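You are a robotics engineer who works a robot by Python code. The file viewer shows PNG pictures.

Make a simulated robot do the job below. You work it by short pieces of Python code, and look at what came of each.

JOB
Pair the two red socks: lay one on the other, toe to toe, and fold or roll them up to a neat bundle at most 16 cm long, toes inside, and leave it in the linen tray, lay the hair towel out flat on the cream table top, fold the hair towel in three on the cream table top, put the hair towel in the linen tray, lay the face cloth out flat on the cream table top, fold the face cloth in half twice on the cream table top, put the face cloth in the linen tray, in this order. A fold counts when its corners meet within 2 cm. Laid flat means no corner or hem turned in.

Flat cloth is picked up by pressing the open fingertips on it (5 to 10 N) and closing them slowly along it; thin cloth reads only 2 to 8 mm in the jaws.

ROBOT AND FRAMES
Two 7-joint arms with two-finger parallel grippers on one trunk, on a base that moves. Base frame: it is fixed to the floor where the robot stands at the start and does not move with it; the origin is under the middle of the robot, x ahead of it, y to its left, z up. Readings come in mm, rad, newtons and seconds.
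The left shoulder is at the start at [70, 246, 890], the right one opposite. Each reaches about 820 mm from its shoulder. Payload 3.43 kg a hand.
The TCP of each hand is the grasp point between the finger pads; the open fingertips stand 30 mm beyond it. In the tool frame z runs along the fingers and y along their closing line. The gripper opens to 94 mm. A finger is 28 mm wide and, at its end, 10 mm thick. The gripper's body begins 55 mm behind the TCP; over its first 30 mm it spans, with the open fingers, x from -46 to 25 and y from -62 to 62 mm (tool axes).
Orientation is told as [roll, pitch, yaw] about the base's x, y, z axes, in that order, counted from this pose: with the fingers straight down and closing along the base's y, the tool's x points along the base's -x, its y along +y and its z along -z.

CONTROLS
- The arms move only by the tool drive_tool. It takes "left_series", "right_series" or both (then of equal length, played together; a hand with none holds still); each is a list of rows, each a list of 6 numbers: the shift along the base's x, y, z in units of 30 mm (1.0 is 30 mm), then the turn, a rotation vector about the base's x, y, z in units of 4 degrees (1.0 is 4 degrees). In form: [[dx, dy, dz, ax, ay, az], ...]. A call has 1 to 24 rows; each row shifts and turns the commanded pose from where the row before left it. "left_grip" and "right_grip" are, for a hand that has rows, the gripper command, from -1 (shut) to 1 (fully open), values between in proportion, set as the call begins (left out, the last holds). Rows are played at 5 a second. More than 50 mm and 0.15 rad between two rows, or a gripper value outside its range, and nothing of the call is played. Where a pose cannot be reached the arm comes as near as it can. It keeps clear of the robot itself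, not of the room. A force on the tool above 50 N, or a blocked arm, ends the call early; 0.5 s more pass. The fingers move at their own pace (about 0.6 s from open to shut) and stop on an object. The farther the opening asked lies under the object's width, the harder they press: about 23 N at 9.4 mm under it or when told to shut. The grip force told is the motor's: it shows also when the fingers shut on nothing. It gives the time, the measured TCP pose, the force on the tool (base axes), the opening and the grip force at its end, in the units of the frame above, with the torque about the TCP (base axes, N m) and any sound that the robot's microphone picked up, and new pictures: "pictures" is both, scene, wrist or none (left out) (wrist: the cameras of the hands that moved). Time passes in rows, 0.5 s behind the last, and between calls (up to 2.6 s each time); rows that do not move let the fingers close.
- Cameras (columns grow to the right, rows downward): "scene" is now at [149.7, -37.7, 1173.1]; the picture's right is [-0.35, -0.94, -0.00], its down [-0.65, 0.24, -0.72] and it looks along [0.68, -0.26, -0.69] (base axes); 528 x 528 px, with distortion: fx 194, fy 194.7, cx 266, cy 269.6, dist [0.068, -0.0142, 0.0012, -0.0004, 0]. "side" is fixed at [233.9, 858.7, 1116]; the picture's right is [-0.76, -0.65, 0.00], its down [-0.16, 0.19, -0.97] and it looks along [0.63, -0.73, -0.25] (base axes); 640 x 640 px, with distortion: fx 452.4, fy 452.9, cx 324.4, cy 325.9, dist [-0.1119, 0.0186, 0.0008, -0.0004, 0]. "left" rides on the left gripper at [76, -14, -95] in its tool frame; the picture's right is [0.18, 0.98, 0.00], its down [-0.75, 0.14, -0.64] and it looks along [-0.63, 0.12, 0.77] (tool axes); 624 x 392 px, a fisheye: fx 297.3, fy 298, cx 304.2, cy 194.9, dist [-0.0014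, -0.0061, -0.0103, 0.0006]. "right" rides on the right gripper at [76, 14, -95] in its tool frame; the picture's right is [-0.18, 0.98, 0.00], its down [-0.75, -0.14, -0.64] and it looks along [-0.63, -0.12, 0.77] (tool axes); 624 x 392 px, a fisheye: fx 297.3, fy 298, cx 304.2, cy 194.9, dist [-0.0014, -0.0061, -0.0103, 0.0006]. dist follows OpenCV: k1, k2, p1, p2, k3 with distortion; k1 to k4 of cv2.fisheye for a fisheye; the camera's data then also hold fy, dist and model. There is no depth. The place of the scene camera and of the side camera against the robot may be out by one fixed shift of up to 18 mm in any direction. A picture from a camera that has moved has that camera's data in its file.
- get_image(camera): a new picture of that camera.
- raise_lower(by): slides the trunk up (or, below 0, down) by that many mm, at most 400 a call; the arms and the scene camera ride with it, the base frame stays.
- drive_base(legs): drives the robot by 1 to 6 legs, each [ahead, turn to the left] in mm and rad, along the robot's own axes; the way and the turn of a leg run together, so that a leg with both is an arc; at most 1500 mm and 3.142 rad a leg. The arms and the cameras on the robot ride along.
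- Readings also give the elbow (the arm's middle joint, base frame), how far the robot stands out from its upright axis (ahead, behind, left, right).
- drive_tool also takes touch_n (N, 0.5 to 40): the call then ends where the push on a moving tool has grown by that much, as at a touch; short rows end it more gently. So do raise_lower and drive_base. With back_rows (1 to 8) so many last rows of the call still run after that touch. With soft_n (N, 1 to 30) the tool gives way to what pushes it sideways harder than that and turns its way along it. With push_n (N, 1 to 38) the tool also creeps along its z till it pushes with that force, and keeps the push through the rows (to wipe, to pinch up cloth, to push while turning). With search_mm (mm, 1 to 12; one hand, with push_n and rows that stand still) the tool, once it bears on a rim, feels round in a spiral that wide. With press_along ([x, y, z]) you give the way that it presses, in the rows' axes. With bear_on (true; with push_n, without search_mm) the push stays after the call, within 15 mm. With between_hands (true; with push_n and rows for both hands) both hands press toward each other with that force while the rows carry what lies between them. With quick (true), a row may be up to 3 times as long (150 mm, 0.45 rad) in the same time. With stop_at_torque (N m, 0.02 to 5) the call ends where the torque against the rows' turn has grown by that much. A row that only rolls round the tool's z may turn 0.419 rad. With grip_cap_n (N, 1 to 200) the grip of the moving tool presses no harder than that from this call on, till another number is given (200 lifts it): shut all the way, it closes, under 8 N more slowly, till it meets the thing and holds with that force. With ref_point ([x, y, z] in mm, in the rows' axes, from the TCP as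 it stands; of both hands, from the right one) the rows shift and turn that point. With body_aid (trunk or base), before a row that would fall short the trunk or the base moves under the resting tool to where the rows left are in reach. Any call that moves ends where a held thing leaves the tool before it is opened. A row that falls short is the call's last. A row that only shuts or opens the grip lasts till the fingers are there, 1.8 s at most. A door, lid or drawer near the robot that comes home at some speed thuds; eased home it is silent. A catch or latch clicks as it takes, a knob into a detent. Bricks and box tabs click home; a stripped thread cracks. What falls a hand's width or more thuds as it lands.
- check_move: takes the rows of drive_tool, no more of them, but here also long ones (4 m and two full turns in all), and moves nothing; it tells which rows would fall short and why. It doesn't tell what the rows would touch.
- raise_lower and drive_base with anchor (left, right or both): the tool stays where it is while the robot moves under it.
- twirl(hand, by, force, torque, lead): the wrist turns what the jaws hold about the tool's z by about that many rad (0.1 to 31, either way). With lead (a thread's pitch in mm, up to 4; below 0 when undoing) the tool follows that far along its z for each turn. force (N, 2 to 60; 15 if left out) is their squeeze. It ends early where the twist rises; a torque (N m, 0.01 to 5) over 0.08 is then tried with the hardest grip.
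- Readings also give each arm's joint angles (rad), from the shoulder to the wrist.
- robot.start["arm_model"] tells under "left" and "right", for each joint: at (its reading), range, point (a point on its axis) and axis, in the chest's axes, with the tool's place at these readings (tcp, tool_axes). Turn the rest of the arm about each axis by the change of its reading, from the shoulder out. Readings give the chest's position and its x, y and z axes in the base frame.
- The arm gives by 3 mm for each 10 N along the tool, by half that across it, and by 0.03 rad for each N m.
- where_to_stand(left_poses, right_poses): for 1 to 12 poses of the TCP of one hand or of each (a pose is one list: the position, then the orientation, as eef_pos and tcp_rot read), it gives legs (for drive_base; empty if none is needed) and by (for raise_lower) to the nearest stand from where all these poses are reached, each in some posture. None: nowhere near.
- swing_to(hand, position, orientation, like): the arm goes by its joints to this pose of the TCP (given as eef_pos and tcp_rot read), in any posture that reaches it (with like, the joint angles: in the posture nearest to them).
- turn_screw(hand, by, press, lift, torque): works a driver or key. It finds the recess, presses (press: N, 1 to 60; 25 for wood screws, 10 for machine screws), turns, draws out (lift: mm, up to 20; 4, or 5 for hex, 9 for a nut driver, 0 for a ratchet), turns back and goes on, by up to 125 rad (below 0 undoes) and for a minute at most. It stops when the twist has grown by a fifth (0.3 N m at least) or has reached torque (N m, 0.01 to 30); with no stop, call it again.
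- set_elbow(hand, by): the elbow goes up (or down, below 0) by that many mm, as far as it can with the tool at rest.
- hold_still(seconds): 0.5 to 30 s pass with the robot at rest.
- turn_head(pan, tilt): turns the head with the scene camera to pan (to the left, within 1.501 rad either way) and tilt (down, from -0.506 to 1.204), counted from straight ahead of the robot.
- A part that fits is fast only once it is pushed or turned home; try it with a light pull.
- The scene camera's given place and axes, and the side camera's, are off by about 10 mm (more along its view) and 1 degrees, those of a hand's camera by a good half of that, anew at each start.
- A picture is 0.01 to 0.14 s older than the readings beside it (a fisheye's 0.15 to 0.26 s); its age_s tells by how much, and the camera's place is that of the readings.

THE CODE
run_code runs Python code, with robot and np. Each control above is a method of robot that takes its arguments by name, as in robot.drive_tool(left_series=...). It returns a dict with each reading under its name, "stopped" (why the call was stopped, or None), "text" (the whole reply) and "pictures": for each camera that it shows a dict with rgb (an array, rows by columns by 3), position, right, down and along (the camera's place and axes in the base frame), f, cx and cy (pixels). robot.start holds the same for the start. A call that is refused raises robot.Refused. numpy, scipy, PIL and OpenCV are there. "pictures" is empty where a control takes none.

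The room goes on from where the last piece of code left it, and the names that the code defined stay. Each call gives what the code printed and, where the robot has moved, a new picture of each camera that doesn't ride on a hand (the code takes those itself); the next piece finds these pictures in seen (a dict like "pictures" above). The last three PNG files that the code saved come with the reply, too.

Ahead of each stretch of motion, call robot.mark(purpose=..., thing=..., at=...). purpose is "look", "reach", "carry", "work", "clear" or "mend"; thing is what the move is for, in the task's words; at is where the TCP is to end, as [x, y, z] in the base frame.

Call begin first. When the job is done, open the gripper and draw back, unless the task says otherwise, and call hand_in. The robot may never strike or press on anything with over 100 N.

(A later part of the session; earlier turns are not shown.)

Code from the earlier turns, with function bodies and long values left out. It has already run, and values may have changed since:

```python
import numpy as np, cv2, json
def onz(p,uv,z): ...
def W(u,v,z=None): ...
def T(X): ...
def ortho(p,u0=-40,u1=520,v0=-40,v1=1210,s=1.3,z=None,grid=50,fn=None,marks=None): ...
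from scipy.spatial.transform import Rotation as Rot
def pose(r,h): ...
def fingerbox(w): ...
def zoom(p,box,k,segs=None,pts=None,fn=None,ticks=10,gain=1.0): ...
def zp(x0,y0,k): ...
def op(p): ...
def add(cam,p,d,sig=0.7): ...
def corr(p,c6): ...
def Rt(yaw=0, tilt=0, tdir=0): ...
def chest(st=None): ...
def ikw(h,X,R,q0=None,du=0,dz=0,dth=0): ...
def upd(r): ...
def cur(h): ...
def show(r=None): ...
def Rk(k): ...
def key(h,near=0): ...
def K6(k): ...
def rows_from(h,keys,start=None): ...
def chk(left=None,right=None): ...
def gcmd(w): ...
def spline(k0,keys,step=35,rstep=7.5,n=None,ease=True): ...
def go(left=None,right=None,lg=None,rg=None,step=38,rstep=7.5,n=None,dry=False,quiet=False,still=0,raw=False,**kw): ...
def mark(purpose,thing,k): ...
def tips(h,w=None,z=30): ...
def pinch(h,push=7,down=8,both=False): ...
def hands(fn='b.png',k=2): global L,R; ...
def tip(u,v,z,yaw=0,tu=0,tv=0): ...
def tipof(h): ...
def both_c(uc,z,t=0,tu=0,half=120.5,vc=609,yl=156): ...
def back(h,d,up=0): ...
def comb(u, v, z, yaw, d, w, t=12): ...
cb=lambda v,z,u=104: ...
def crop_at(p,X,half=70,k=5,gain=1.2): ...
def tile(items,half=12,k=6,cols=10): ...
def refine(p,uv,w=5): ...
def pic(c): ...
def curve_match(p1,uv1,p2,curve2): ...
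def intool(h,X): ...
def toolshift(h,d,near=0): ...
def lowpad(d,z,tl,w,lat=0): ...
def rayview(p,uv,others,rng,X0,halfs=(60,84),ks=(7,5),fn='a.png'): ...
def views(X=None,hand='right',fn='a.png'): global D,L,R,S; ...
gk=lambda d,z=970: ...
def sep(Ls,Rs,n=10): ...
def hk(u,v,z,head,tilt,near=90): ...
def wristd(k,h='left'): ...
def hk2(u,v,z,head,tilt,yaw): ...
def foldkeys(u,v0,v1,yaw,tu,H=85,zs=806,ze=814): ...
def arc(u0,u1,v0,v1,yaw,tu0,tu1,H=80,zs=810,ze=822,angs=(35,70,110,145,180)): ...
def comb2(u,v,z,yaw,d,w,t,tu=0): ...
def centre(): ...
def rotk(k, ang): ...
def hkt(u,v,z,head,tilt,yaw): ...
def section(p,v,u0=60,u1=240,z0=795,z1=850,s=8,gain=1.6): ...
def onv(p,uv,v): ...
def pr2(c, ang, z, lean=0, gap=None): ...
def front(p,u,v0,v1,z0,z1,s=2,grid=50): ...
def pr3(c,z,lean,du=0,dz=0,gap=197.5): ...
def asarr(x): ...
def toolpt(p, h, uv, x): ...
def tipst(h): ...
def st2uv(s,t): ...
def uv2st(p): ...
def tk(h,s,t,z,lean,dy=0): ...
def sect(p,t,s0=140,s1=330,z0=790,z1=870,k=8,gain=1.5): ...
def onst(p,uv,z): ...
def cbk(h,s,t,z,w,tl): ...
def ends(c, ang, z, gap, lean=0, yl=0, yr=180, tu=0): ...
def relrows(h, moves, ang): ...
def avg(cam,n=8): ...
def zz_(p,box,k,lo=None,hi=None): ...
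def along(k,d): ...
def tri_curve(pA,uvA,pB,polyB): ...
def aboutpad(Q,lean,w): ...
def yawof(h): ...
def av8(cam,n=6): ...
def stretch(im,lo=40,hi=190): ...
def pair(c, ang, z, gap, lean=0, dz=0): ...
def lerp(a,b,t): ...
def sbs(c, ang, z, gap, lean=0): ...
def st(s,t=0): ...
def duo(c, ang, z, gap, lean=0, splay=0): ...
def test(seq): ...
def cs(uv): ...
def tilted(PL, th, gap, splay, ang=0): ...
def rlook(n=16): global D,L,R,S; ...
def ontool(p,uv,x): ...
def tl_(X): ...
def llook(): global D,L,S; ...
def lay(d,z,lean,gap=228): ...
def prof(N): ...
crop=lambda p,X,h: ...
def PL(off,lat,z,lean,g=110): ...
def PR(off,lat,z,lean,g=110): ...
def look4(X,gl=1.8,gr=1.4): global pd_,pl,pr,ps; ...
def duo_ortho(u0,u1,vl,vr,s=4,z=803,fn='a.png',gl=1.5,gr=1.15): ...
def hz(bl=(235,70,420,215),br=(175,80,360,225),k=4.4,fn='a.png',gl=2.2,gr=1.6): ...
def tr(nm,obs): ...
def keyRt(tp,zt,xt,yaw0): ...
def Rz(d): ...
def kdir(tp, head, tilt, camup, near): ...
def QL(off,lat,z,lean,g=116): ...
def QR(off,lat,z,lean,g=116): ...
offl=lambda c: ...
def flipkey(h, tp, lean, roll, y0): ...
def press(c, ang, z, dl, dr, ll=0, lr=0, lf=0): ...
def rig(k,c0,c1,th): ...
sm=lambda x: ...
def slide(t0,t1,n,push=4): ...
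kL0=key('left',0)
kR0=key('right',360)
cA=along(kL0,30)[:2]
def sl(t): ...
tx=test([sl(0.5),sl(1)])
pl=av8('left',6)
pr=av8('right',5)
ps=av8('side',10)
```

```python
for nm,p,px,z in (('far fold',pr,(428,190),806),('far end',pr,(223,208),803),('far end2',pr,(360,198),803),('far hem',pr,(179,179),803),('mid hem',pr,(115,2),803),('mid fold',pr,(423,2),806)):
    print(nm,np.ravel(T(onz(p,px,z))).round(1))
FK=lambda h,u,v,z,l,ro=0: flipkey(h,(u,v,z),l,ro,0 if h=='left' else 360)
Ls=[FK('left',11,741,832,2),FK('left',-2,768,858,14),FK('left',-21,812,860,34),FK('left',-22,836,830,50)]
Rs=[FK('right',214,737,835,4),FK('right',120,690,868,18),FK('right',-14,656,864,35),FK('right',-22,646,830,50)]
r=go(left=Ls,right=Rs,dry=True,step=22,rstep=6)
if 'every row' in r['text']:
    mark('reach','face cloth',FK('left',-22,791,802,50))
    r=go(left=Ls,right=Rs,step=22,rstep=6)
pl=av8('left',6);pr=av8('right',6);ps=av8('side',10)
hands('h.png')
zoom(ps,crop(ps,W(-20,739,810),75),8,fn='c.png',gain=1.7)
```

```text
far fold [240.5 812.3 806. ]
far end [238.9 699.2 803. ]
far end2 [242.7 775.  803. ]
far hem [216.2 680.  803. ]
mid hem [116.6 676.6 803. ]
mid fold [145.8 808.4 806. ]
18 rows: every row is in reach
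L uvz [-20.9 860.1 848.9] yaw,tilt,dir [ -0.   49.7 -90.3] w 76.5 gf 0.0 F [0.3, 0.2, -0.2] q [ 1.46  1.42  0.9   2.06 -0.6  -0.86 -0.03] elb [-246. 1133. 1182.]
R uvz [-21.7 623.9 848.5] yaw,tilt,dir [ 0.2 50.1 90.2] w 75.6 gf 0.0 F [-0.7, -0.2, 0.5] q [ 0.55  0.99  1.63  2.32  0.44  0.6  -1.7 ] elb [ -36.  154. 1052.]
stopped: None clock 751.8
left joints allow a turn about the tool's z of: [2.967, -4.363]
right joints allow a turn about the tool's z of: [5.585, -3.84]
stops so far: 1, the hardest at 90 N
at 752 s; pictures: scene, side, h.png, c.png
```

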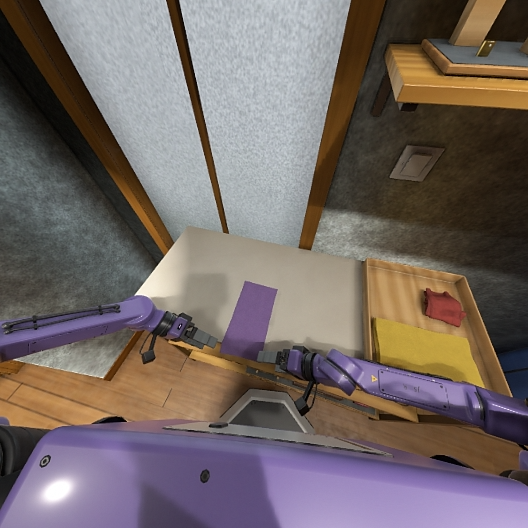

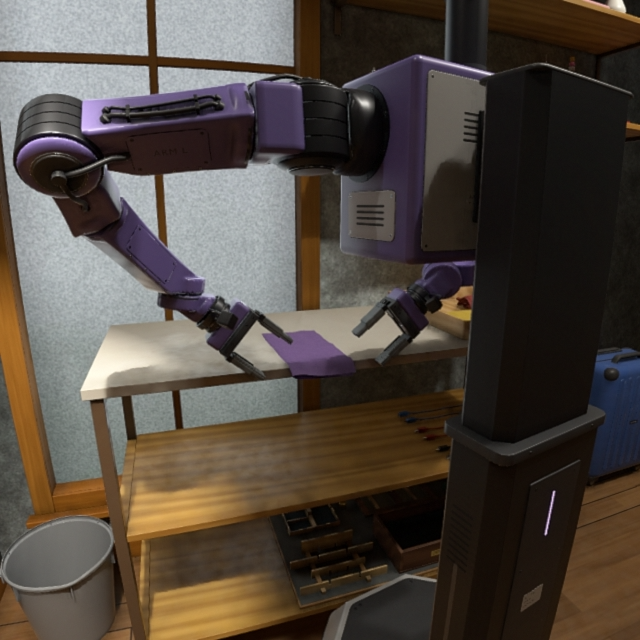

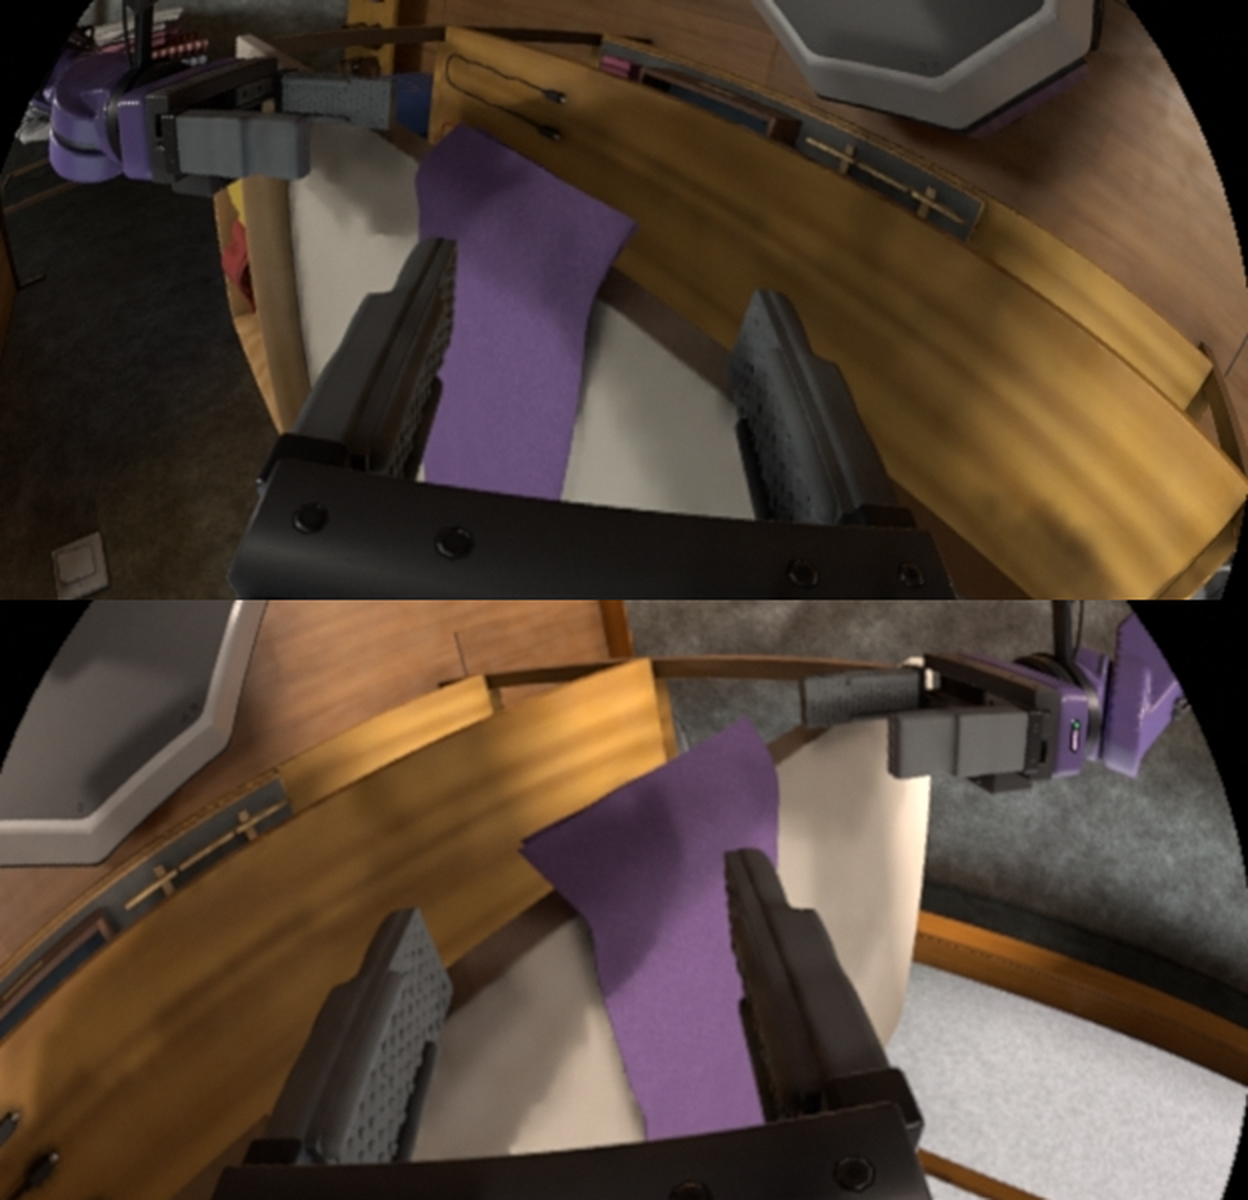

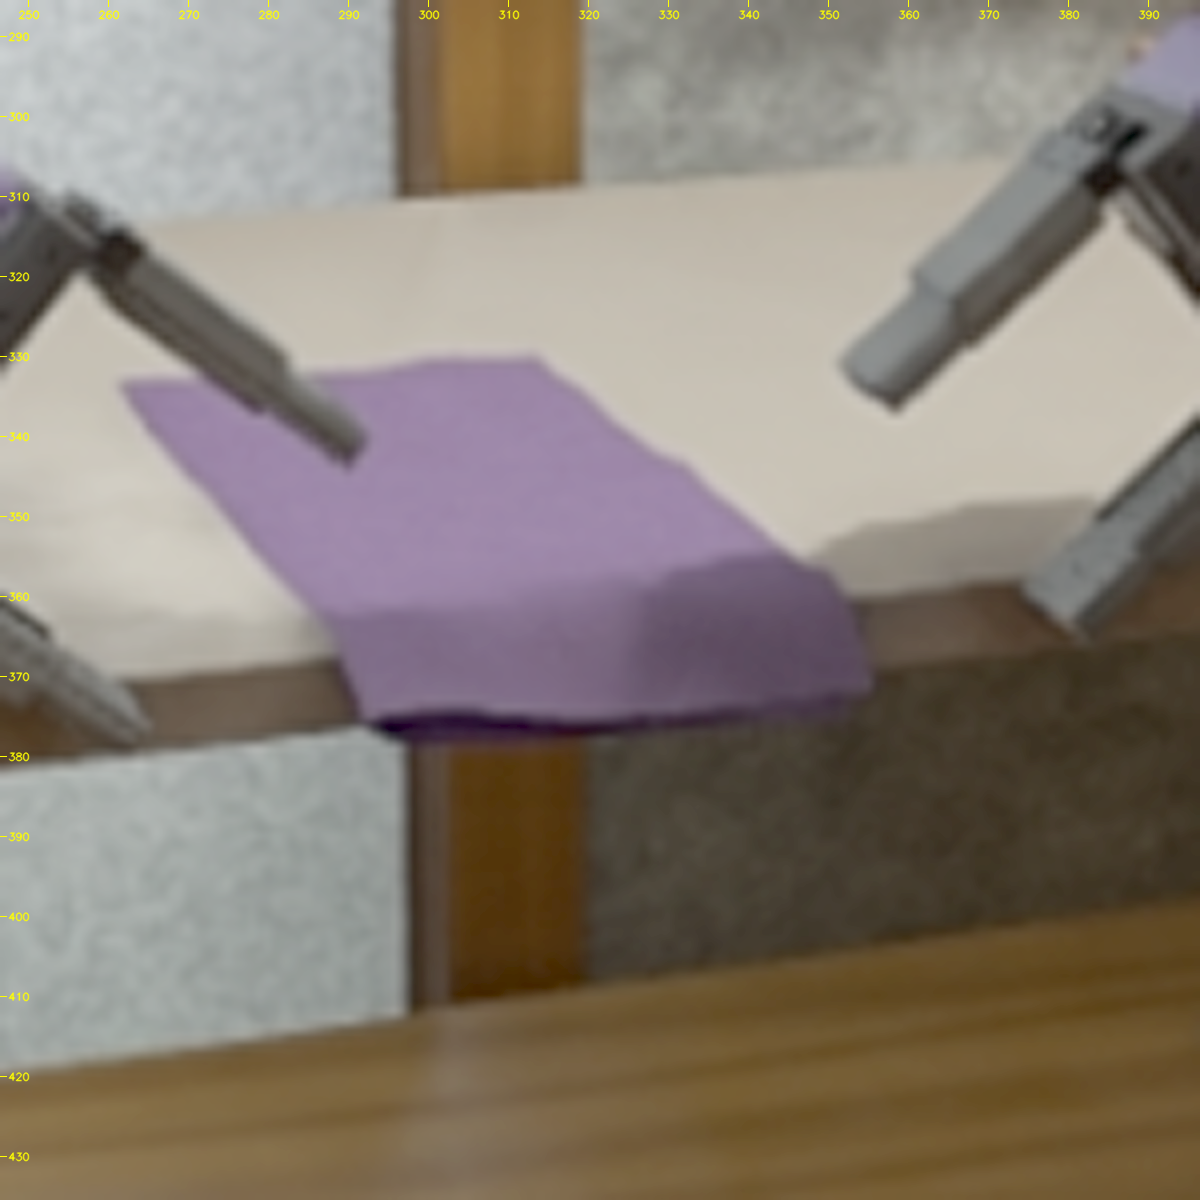

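```python
cH=tr('hem corner',[(pl,(231,62)),(pr,(261,126))]);cF=tr('fold corner',[(pl,(318.5,112.5)),(pr,(373,59))])
print('edge L',np.ravel(T(onz(pl,(303,151),800))).round(1),np.ravel(T(onz(pl,(360,195),800))).round(1),'edge R',np.ravel(T(onz(pr,(288,158),800))).round(1),np.ravel(T(onz(pr,(228,199),800))).round(1))
for nm,p,px in (('hem',pr,(295,162)),('hem',pr,(322,268)),('fold',pl,(296,160)),('fold',pl,(281,246))): print(nm,np.ravel(T(onz(p,px,805))).round(1))
hz((200,45,380,185),(205,60,385,200),k=4.4,gl=1.7,gr=1.5)
```

```text
hem corner [-20.8 671.7 779.8] [1.5 2.2]
fold corner [-26.4 807.5 789.7] [2.3 1.6]
edge L [ -2.9 811.6 800. ] [ -3.3 862.7 800. ] edge R [2.000e-01 6.708e+02 8.000e+02] [ -3.8 621.1 800. ]
hem [  2.3 671.4 805. ]
hem [116.5 671.9 805. ]
fold [  2.7 811.8 805. ]
fold [ 87.8 814.7 805. ]
at 752 s; pictures: a.png
```

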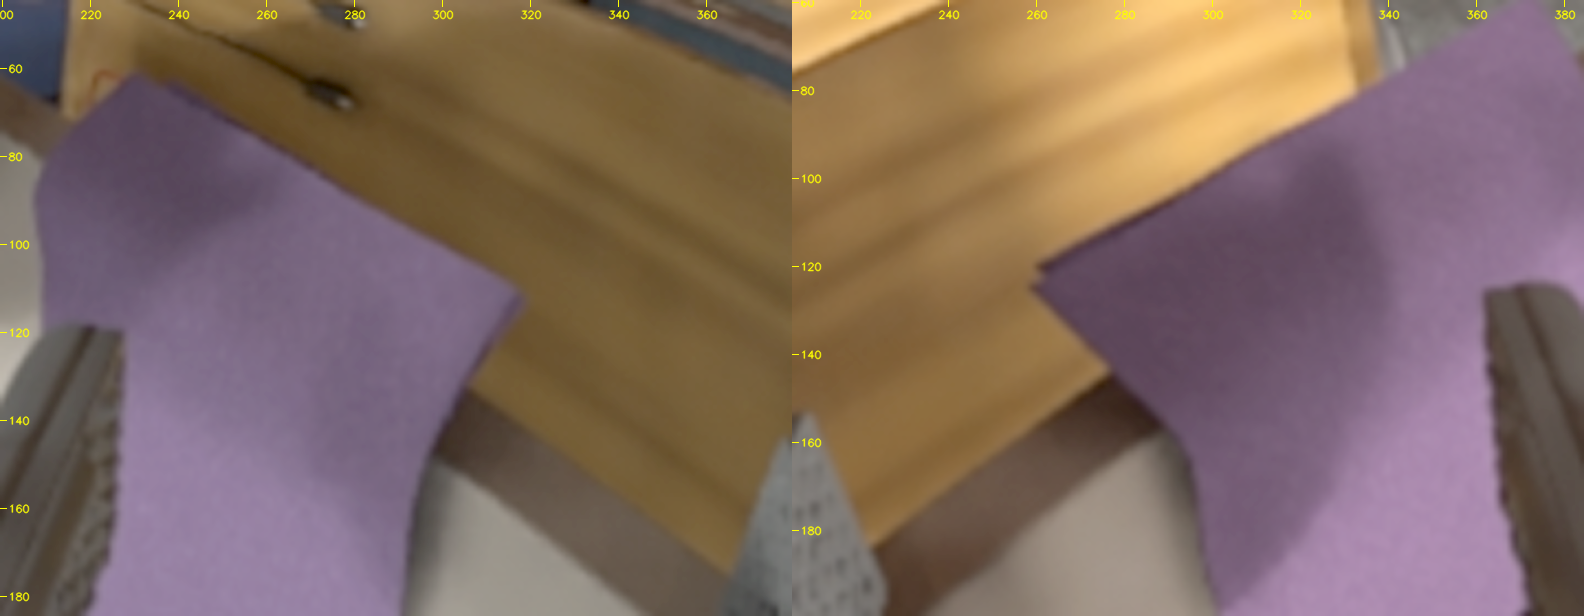

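```python
Ls=[FK('left',-24,806,800,48),FK('left',-24,779,794,47)]
Rs=[FK('right',-24,668,810,48),FK('right',-24,688,796,47)]
r=go(left=Ls,right=Rs,dry=True,step=12,rstep=4)
if 'every row' in r['text']:
    mark('reach','face cloth',Ls[-1])
    r=go(left=Ls,right=Rs,lg=60,rg=88,step=12,rstep=4)
pl=av8('left',6);pr=av8('right',6);ps=av8('side',10)
hands('h.png')
zoom(ps,crop(ps,W(-20,739,800),60),10,fn='c.png',gain=1.7)
```

```text
7 rows: every row is in reach
L uvz [-26.1 799.4 814.1] yaw,tilt,dir [  0.1  47.2 -89.8] w 60.3 gf 0.2 F [0.6, 0.6, -0.4] q [ 1.42  1.22  0.83  2.09 -0.76 -0.55  0.02] elb [-190. 1122. 1174.]
R uvz [-24.1 664.7 815.3] yaw,tilt,dir [ 0.1 46.9 90.3] w 87.5 gf 0.1 F [-0.6, 0.6, 0.6] q [ 0.52  0.78  1.63  2.17  0.34  0.72 -1.69] elb [ -28.  194. 1012.]
stopped: None clock 753.6
left joints allow a turn about the tool's z of: [3.142, -4.538]
right joints allow a turn about the tool's z of: [5.76, -3.84]
stops so far: 1, the hardest at 90 N
at 754 s; pictures: scene, side, h.png, c.png
```

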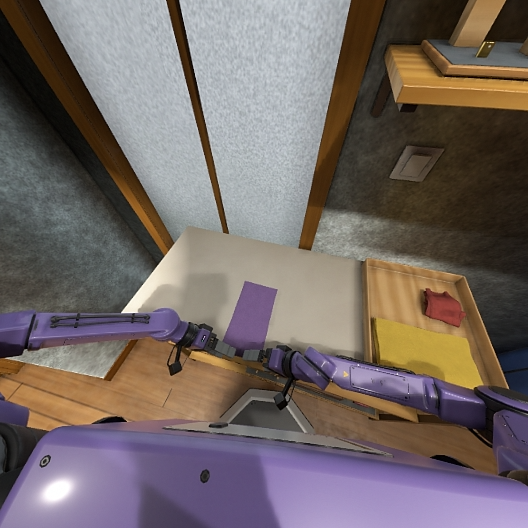

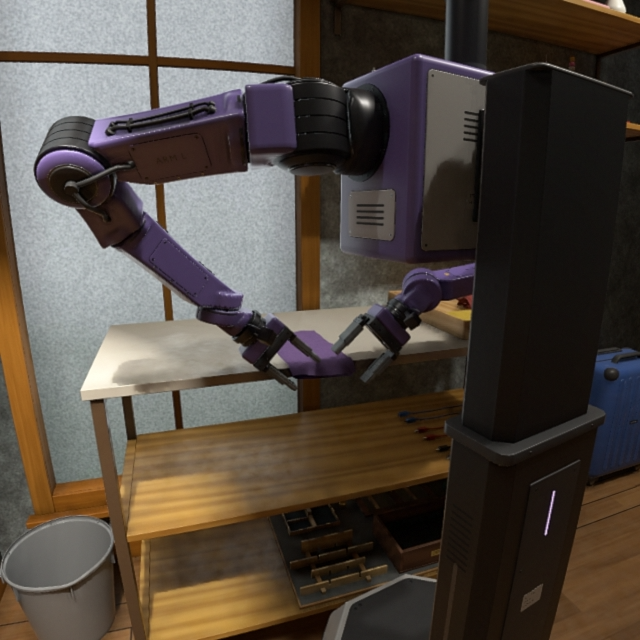

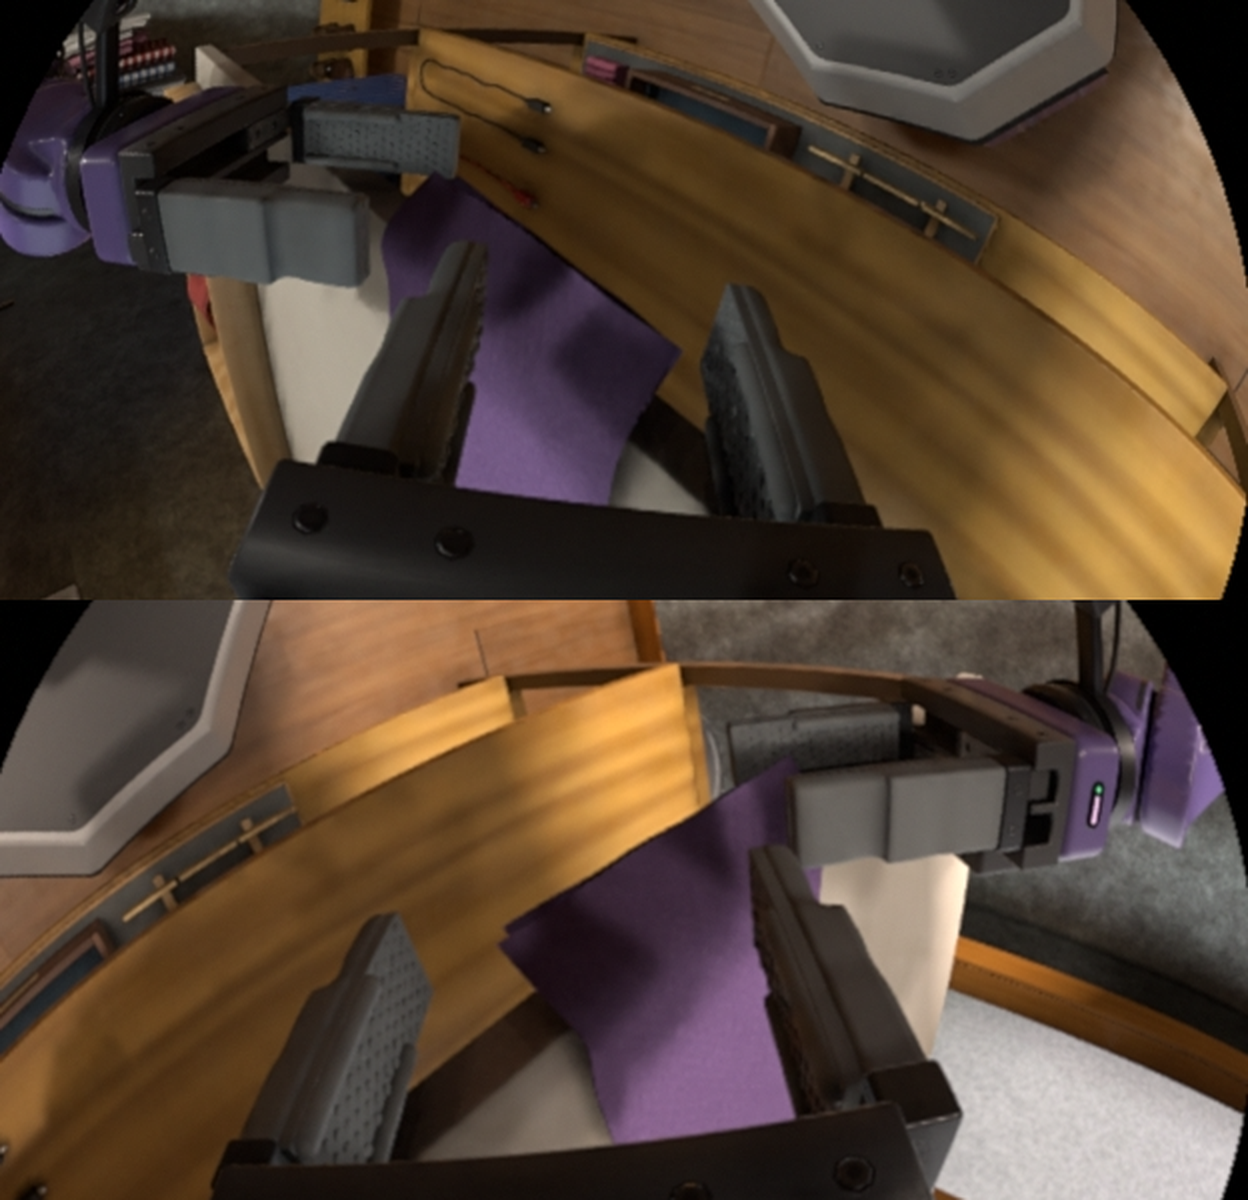

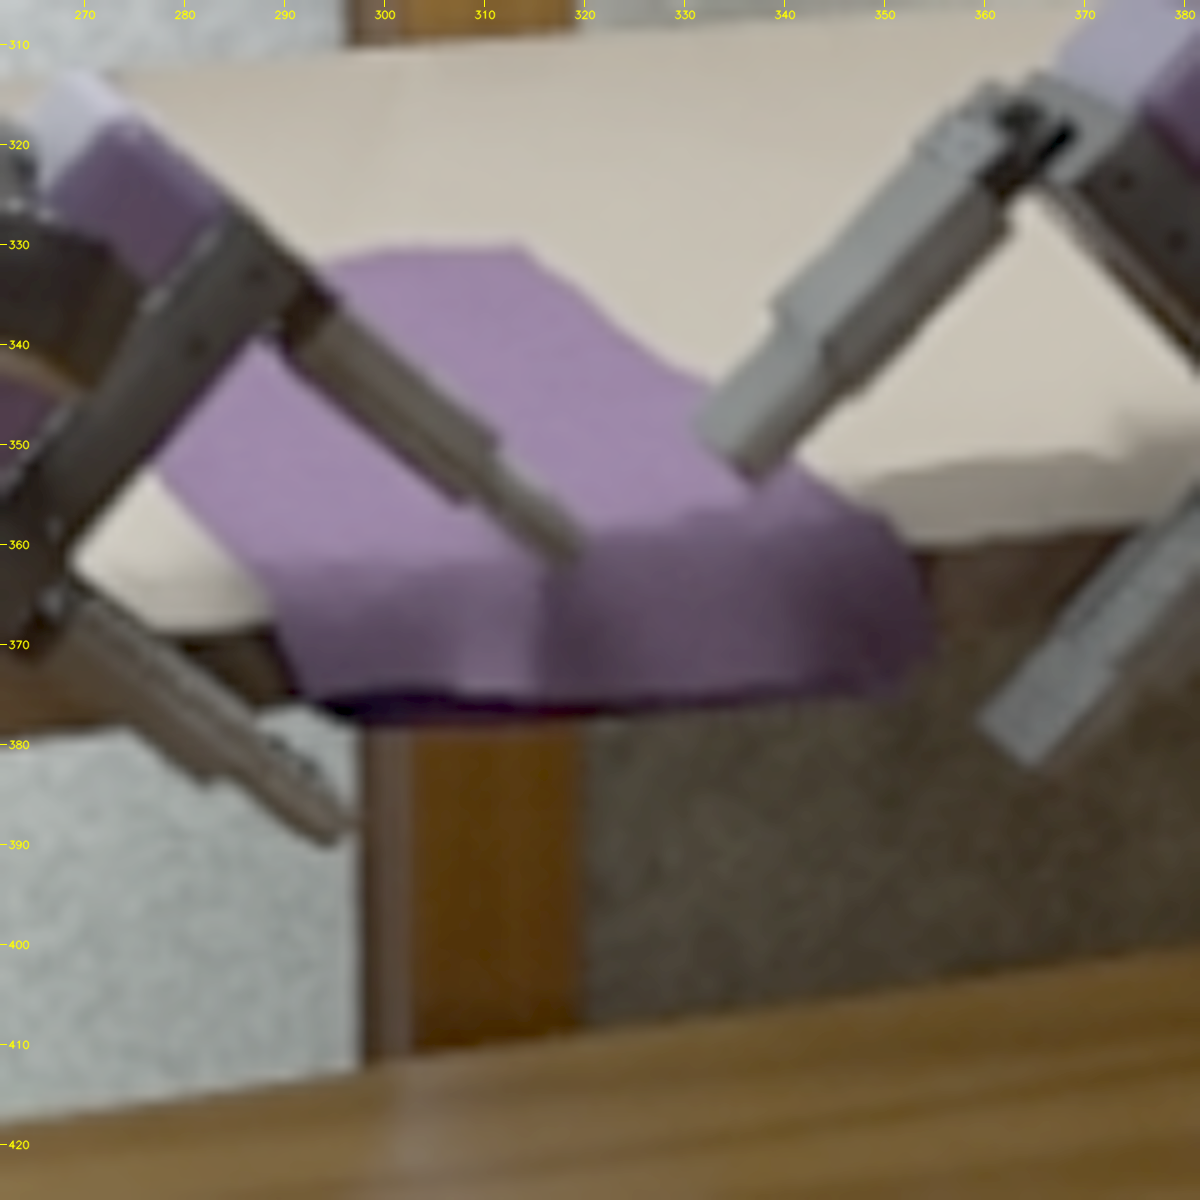

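```python
mark('reach','face cloth',FK('left',-24,790,803,47))
r=go(left=[FK('left',-25,777.5,805,47)],right=[FK('right',-24,700,795.5,47)],n=2,quiet=True)
if r['stopped'] is None:
    r=go(left=[FK('left',-24,785,803,47)],right=[FK('right',-24,716,795.5,47)],lg=34,n=3)
pl=av8('left',6);pr=av8('right',6);ps=av8('side',10)
hands('h.png')
zoom(ps,crop(ps,W(-20,739,800),55),11,fn='c.png',gain=1.7)
```

```text
L uvz [-24.9 805.7 825. ] yaw,tilt,dir [ -0.1  46.8 -90.5] w 33.9 gf 0.0 F [-0.3, -0.6, 0.0] q [ 1.47  1.25  0.81  2.11 -0.77 -0.59  0.06] elb [-198. 1127. 1176.]
R uvz [-24.2 694.5 815.6] yaw,tilt,dir [-0.2 47.1 89.7] w 87.5 gf 0.0 F [0.8, -0.3, 0.1] q [ 0.53  0.68  1.63  2.11  0.28  0.77 -1.66] elb [ -20.  222. 1000.]
stopped: None clock 755.5
left joints allow a turn about the tool's z of: [3.142, -4.363]
right joints allow a turn about the tool's z of: [5.76, -3.84]
stops so far: 1, the hardest at 90 N
at 755 s; pictures: scene, side, h.png, c.png
```

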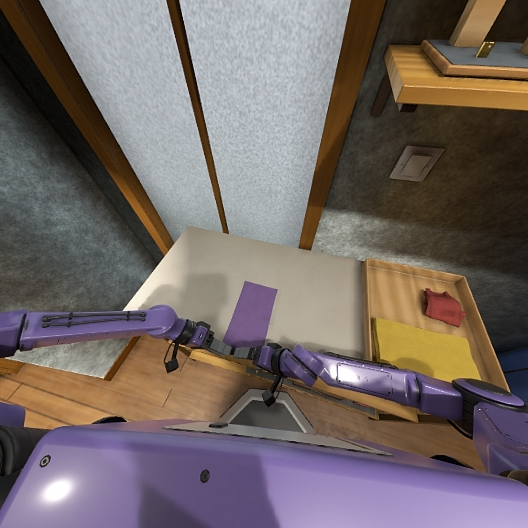

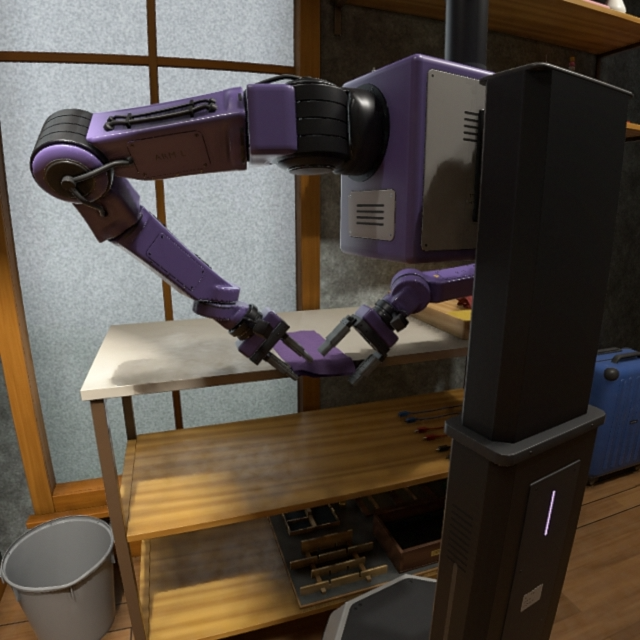

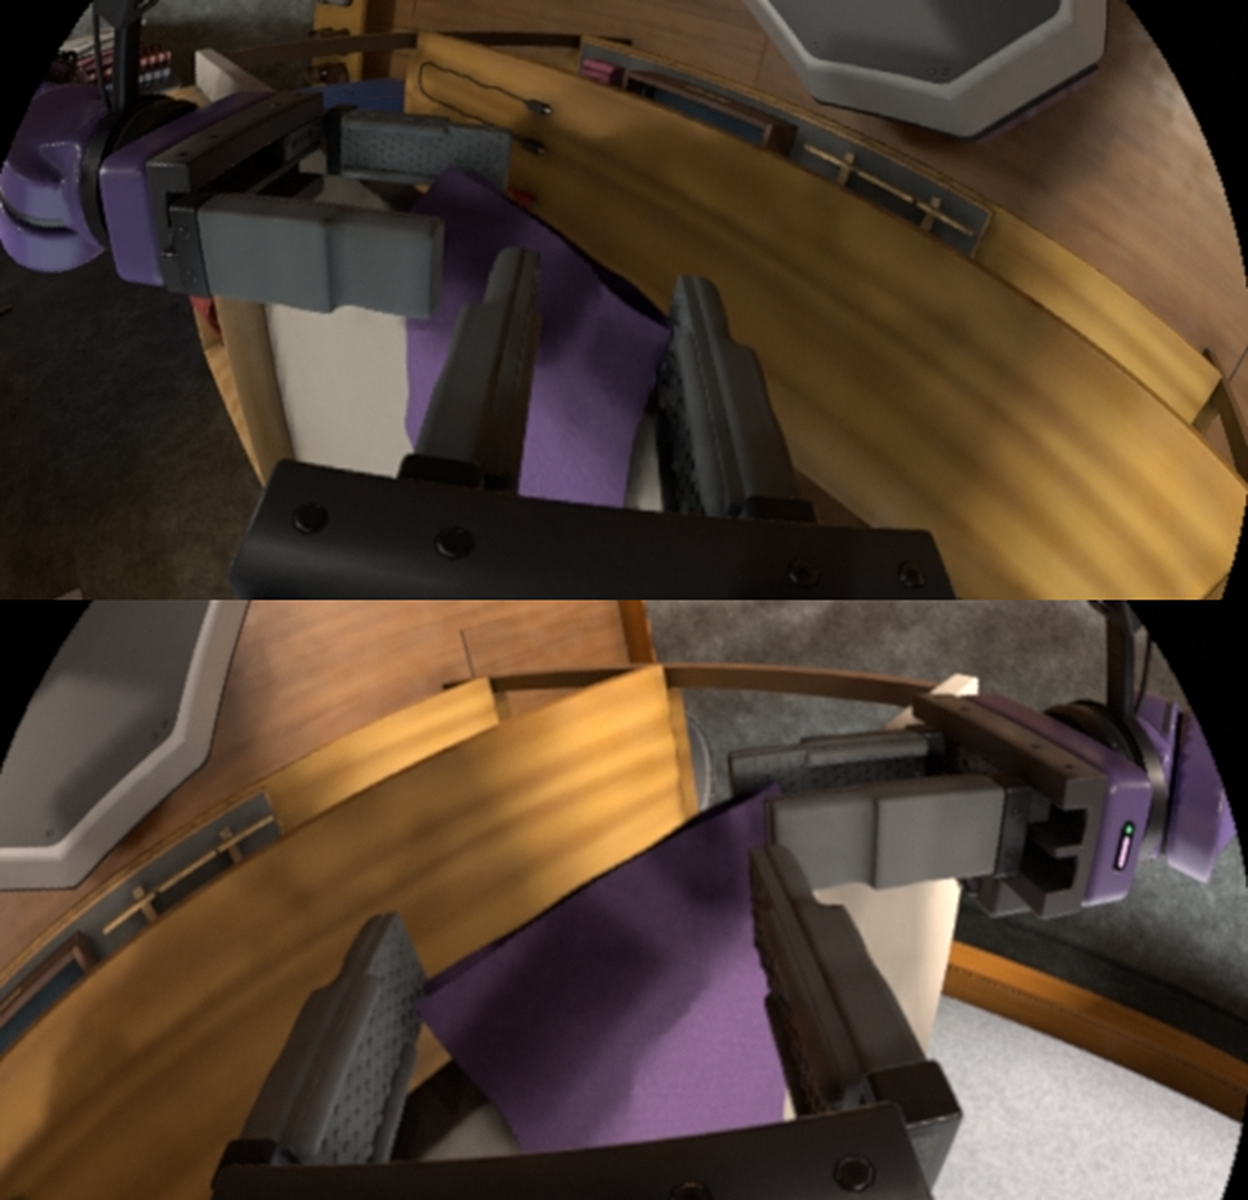

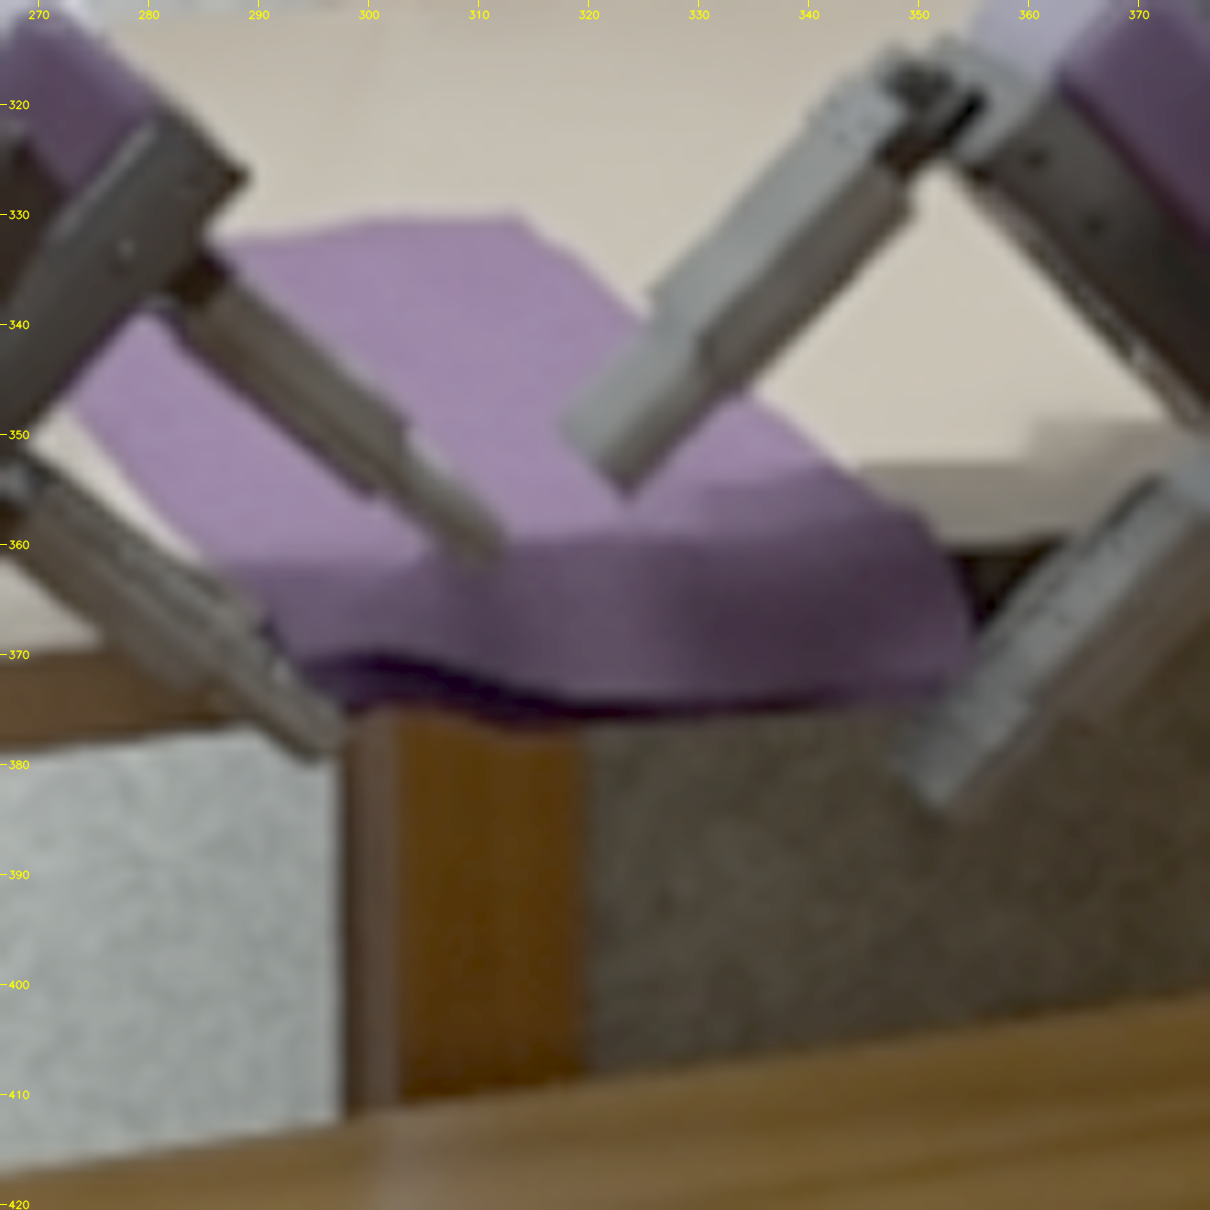

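```python
mark('reach','face cloth',FK('right',-23,693,802,47))
r=go(left=[FK('left',-23,789,803,48)],right=[FK('right',-23,717,811,47)],lg=14,n=3,quiet=True)
if r['stopped'] is None:
    r=go(right=[FK('right',-23,706,807,47)],rg=56,n=1,quiet=True)
if r['stopped'] is None:
    r=go(right=[FK('right',-23,697,803,48)],rg=28,n=1)
pl=av8('left',6);pr=av8('right',6);ps=av8('side',10)
hands('h.png')
zoom(ps,crop(ps,W(-20,739,800),50),12,fn='c.png',gain=1.7)
hz((235,90,385,230),(205,90,355,230),k=5.2,gl=2.2,gr=1.8)
```

```text
L uvz [-21.8 812.2 822.6] yaw,tilt,dir [ -0.1  47.8 -90.1] w 14.2 gf 0.0 F [-0.1, -0.1, -0.4] q [ 1.44  1.26  0.84  2.08 -0.71 -0.61 -0.01] elb [-200. 1124. 1175.]
R uvz [-21.7 675.  822.5] yaw,tilt,dir [ 0.5 47.8 90.2] w 27.5 gf 0.0 F [0.2, 0.1, -0.3] q [ 0.54  0.76  1.63  2.16  0.34  0.72 -1.68] elb [ -21.  202. 1010.]
stopped: None clock 758.4
right joints allow a turn about the tool's z of: [5.76, -3.84]
stops so far: 1, the hardest at 90 N
at 758 s; pictures: scene, side, h.png, c.png, a.png
```

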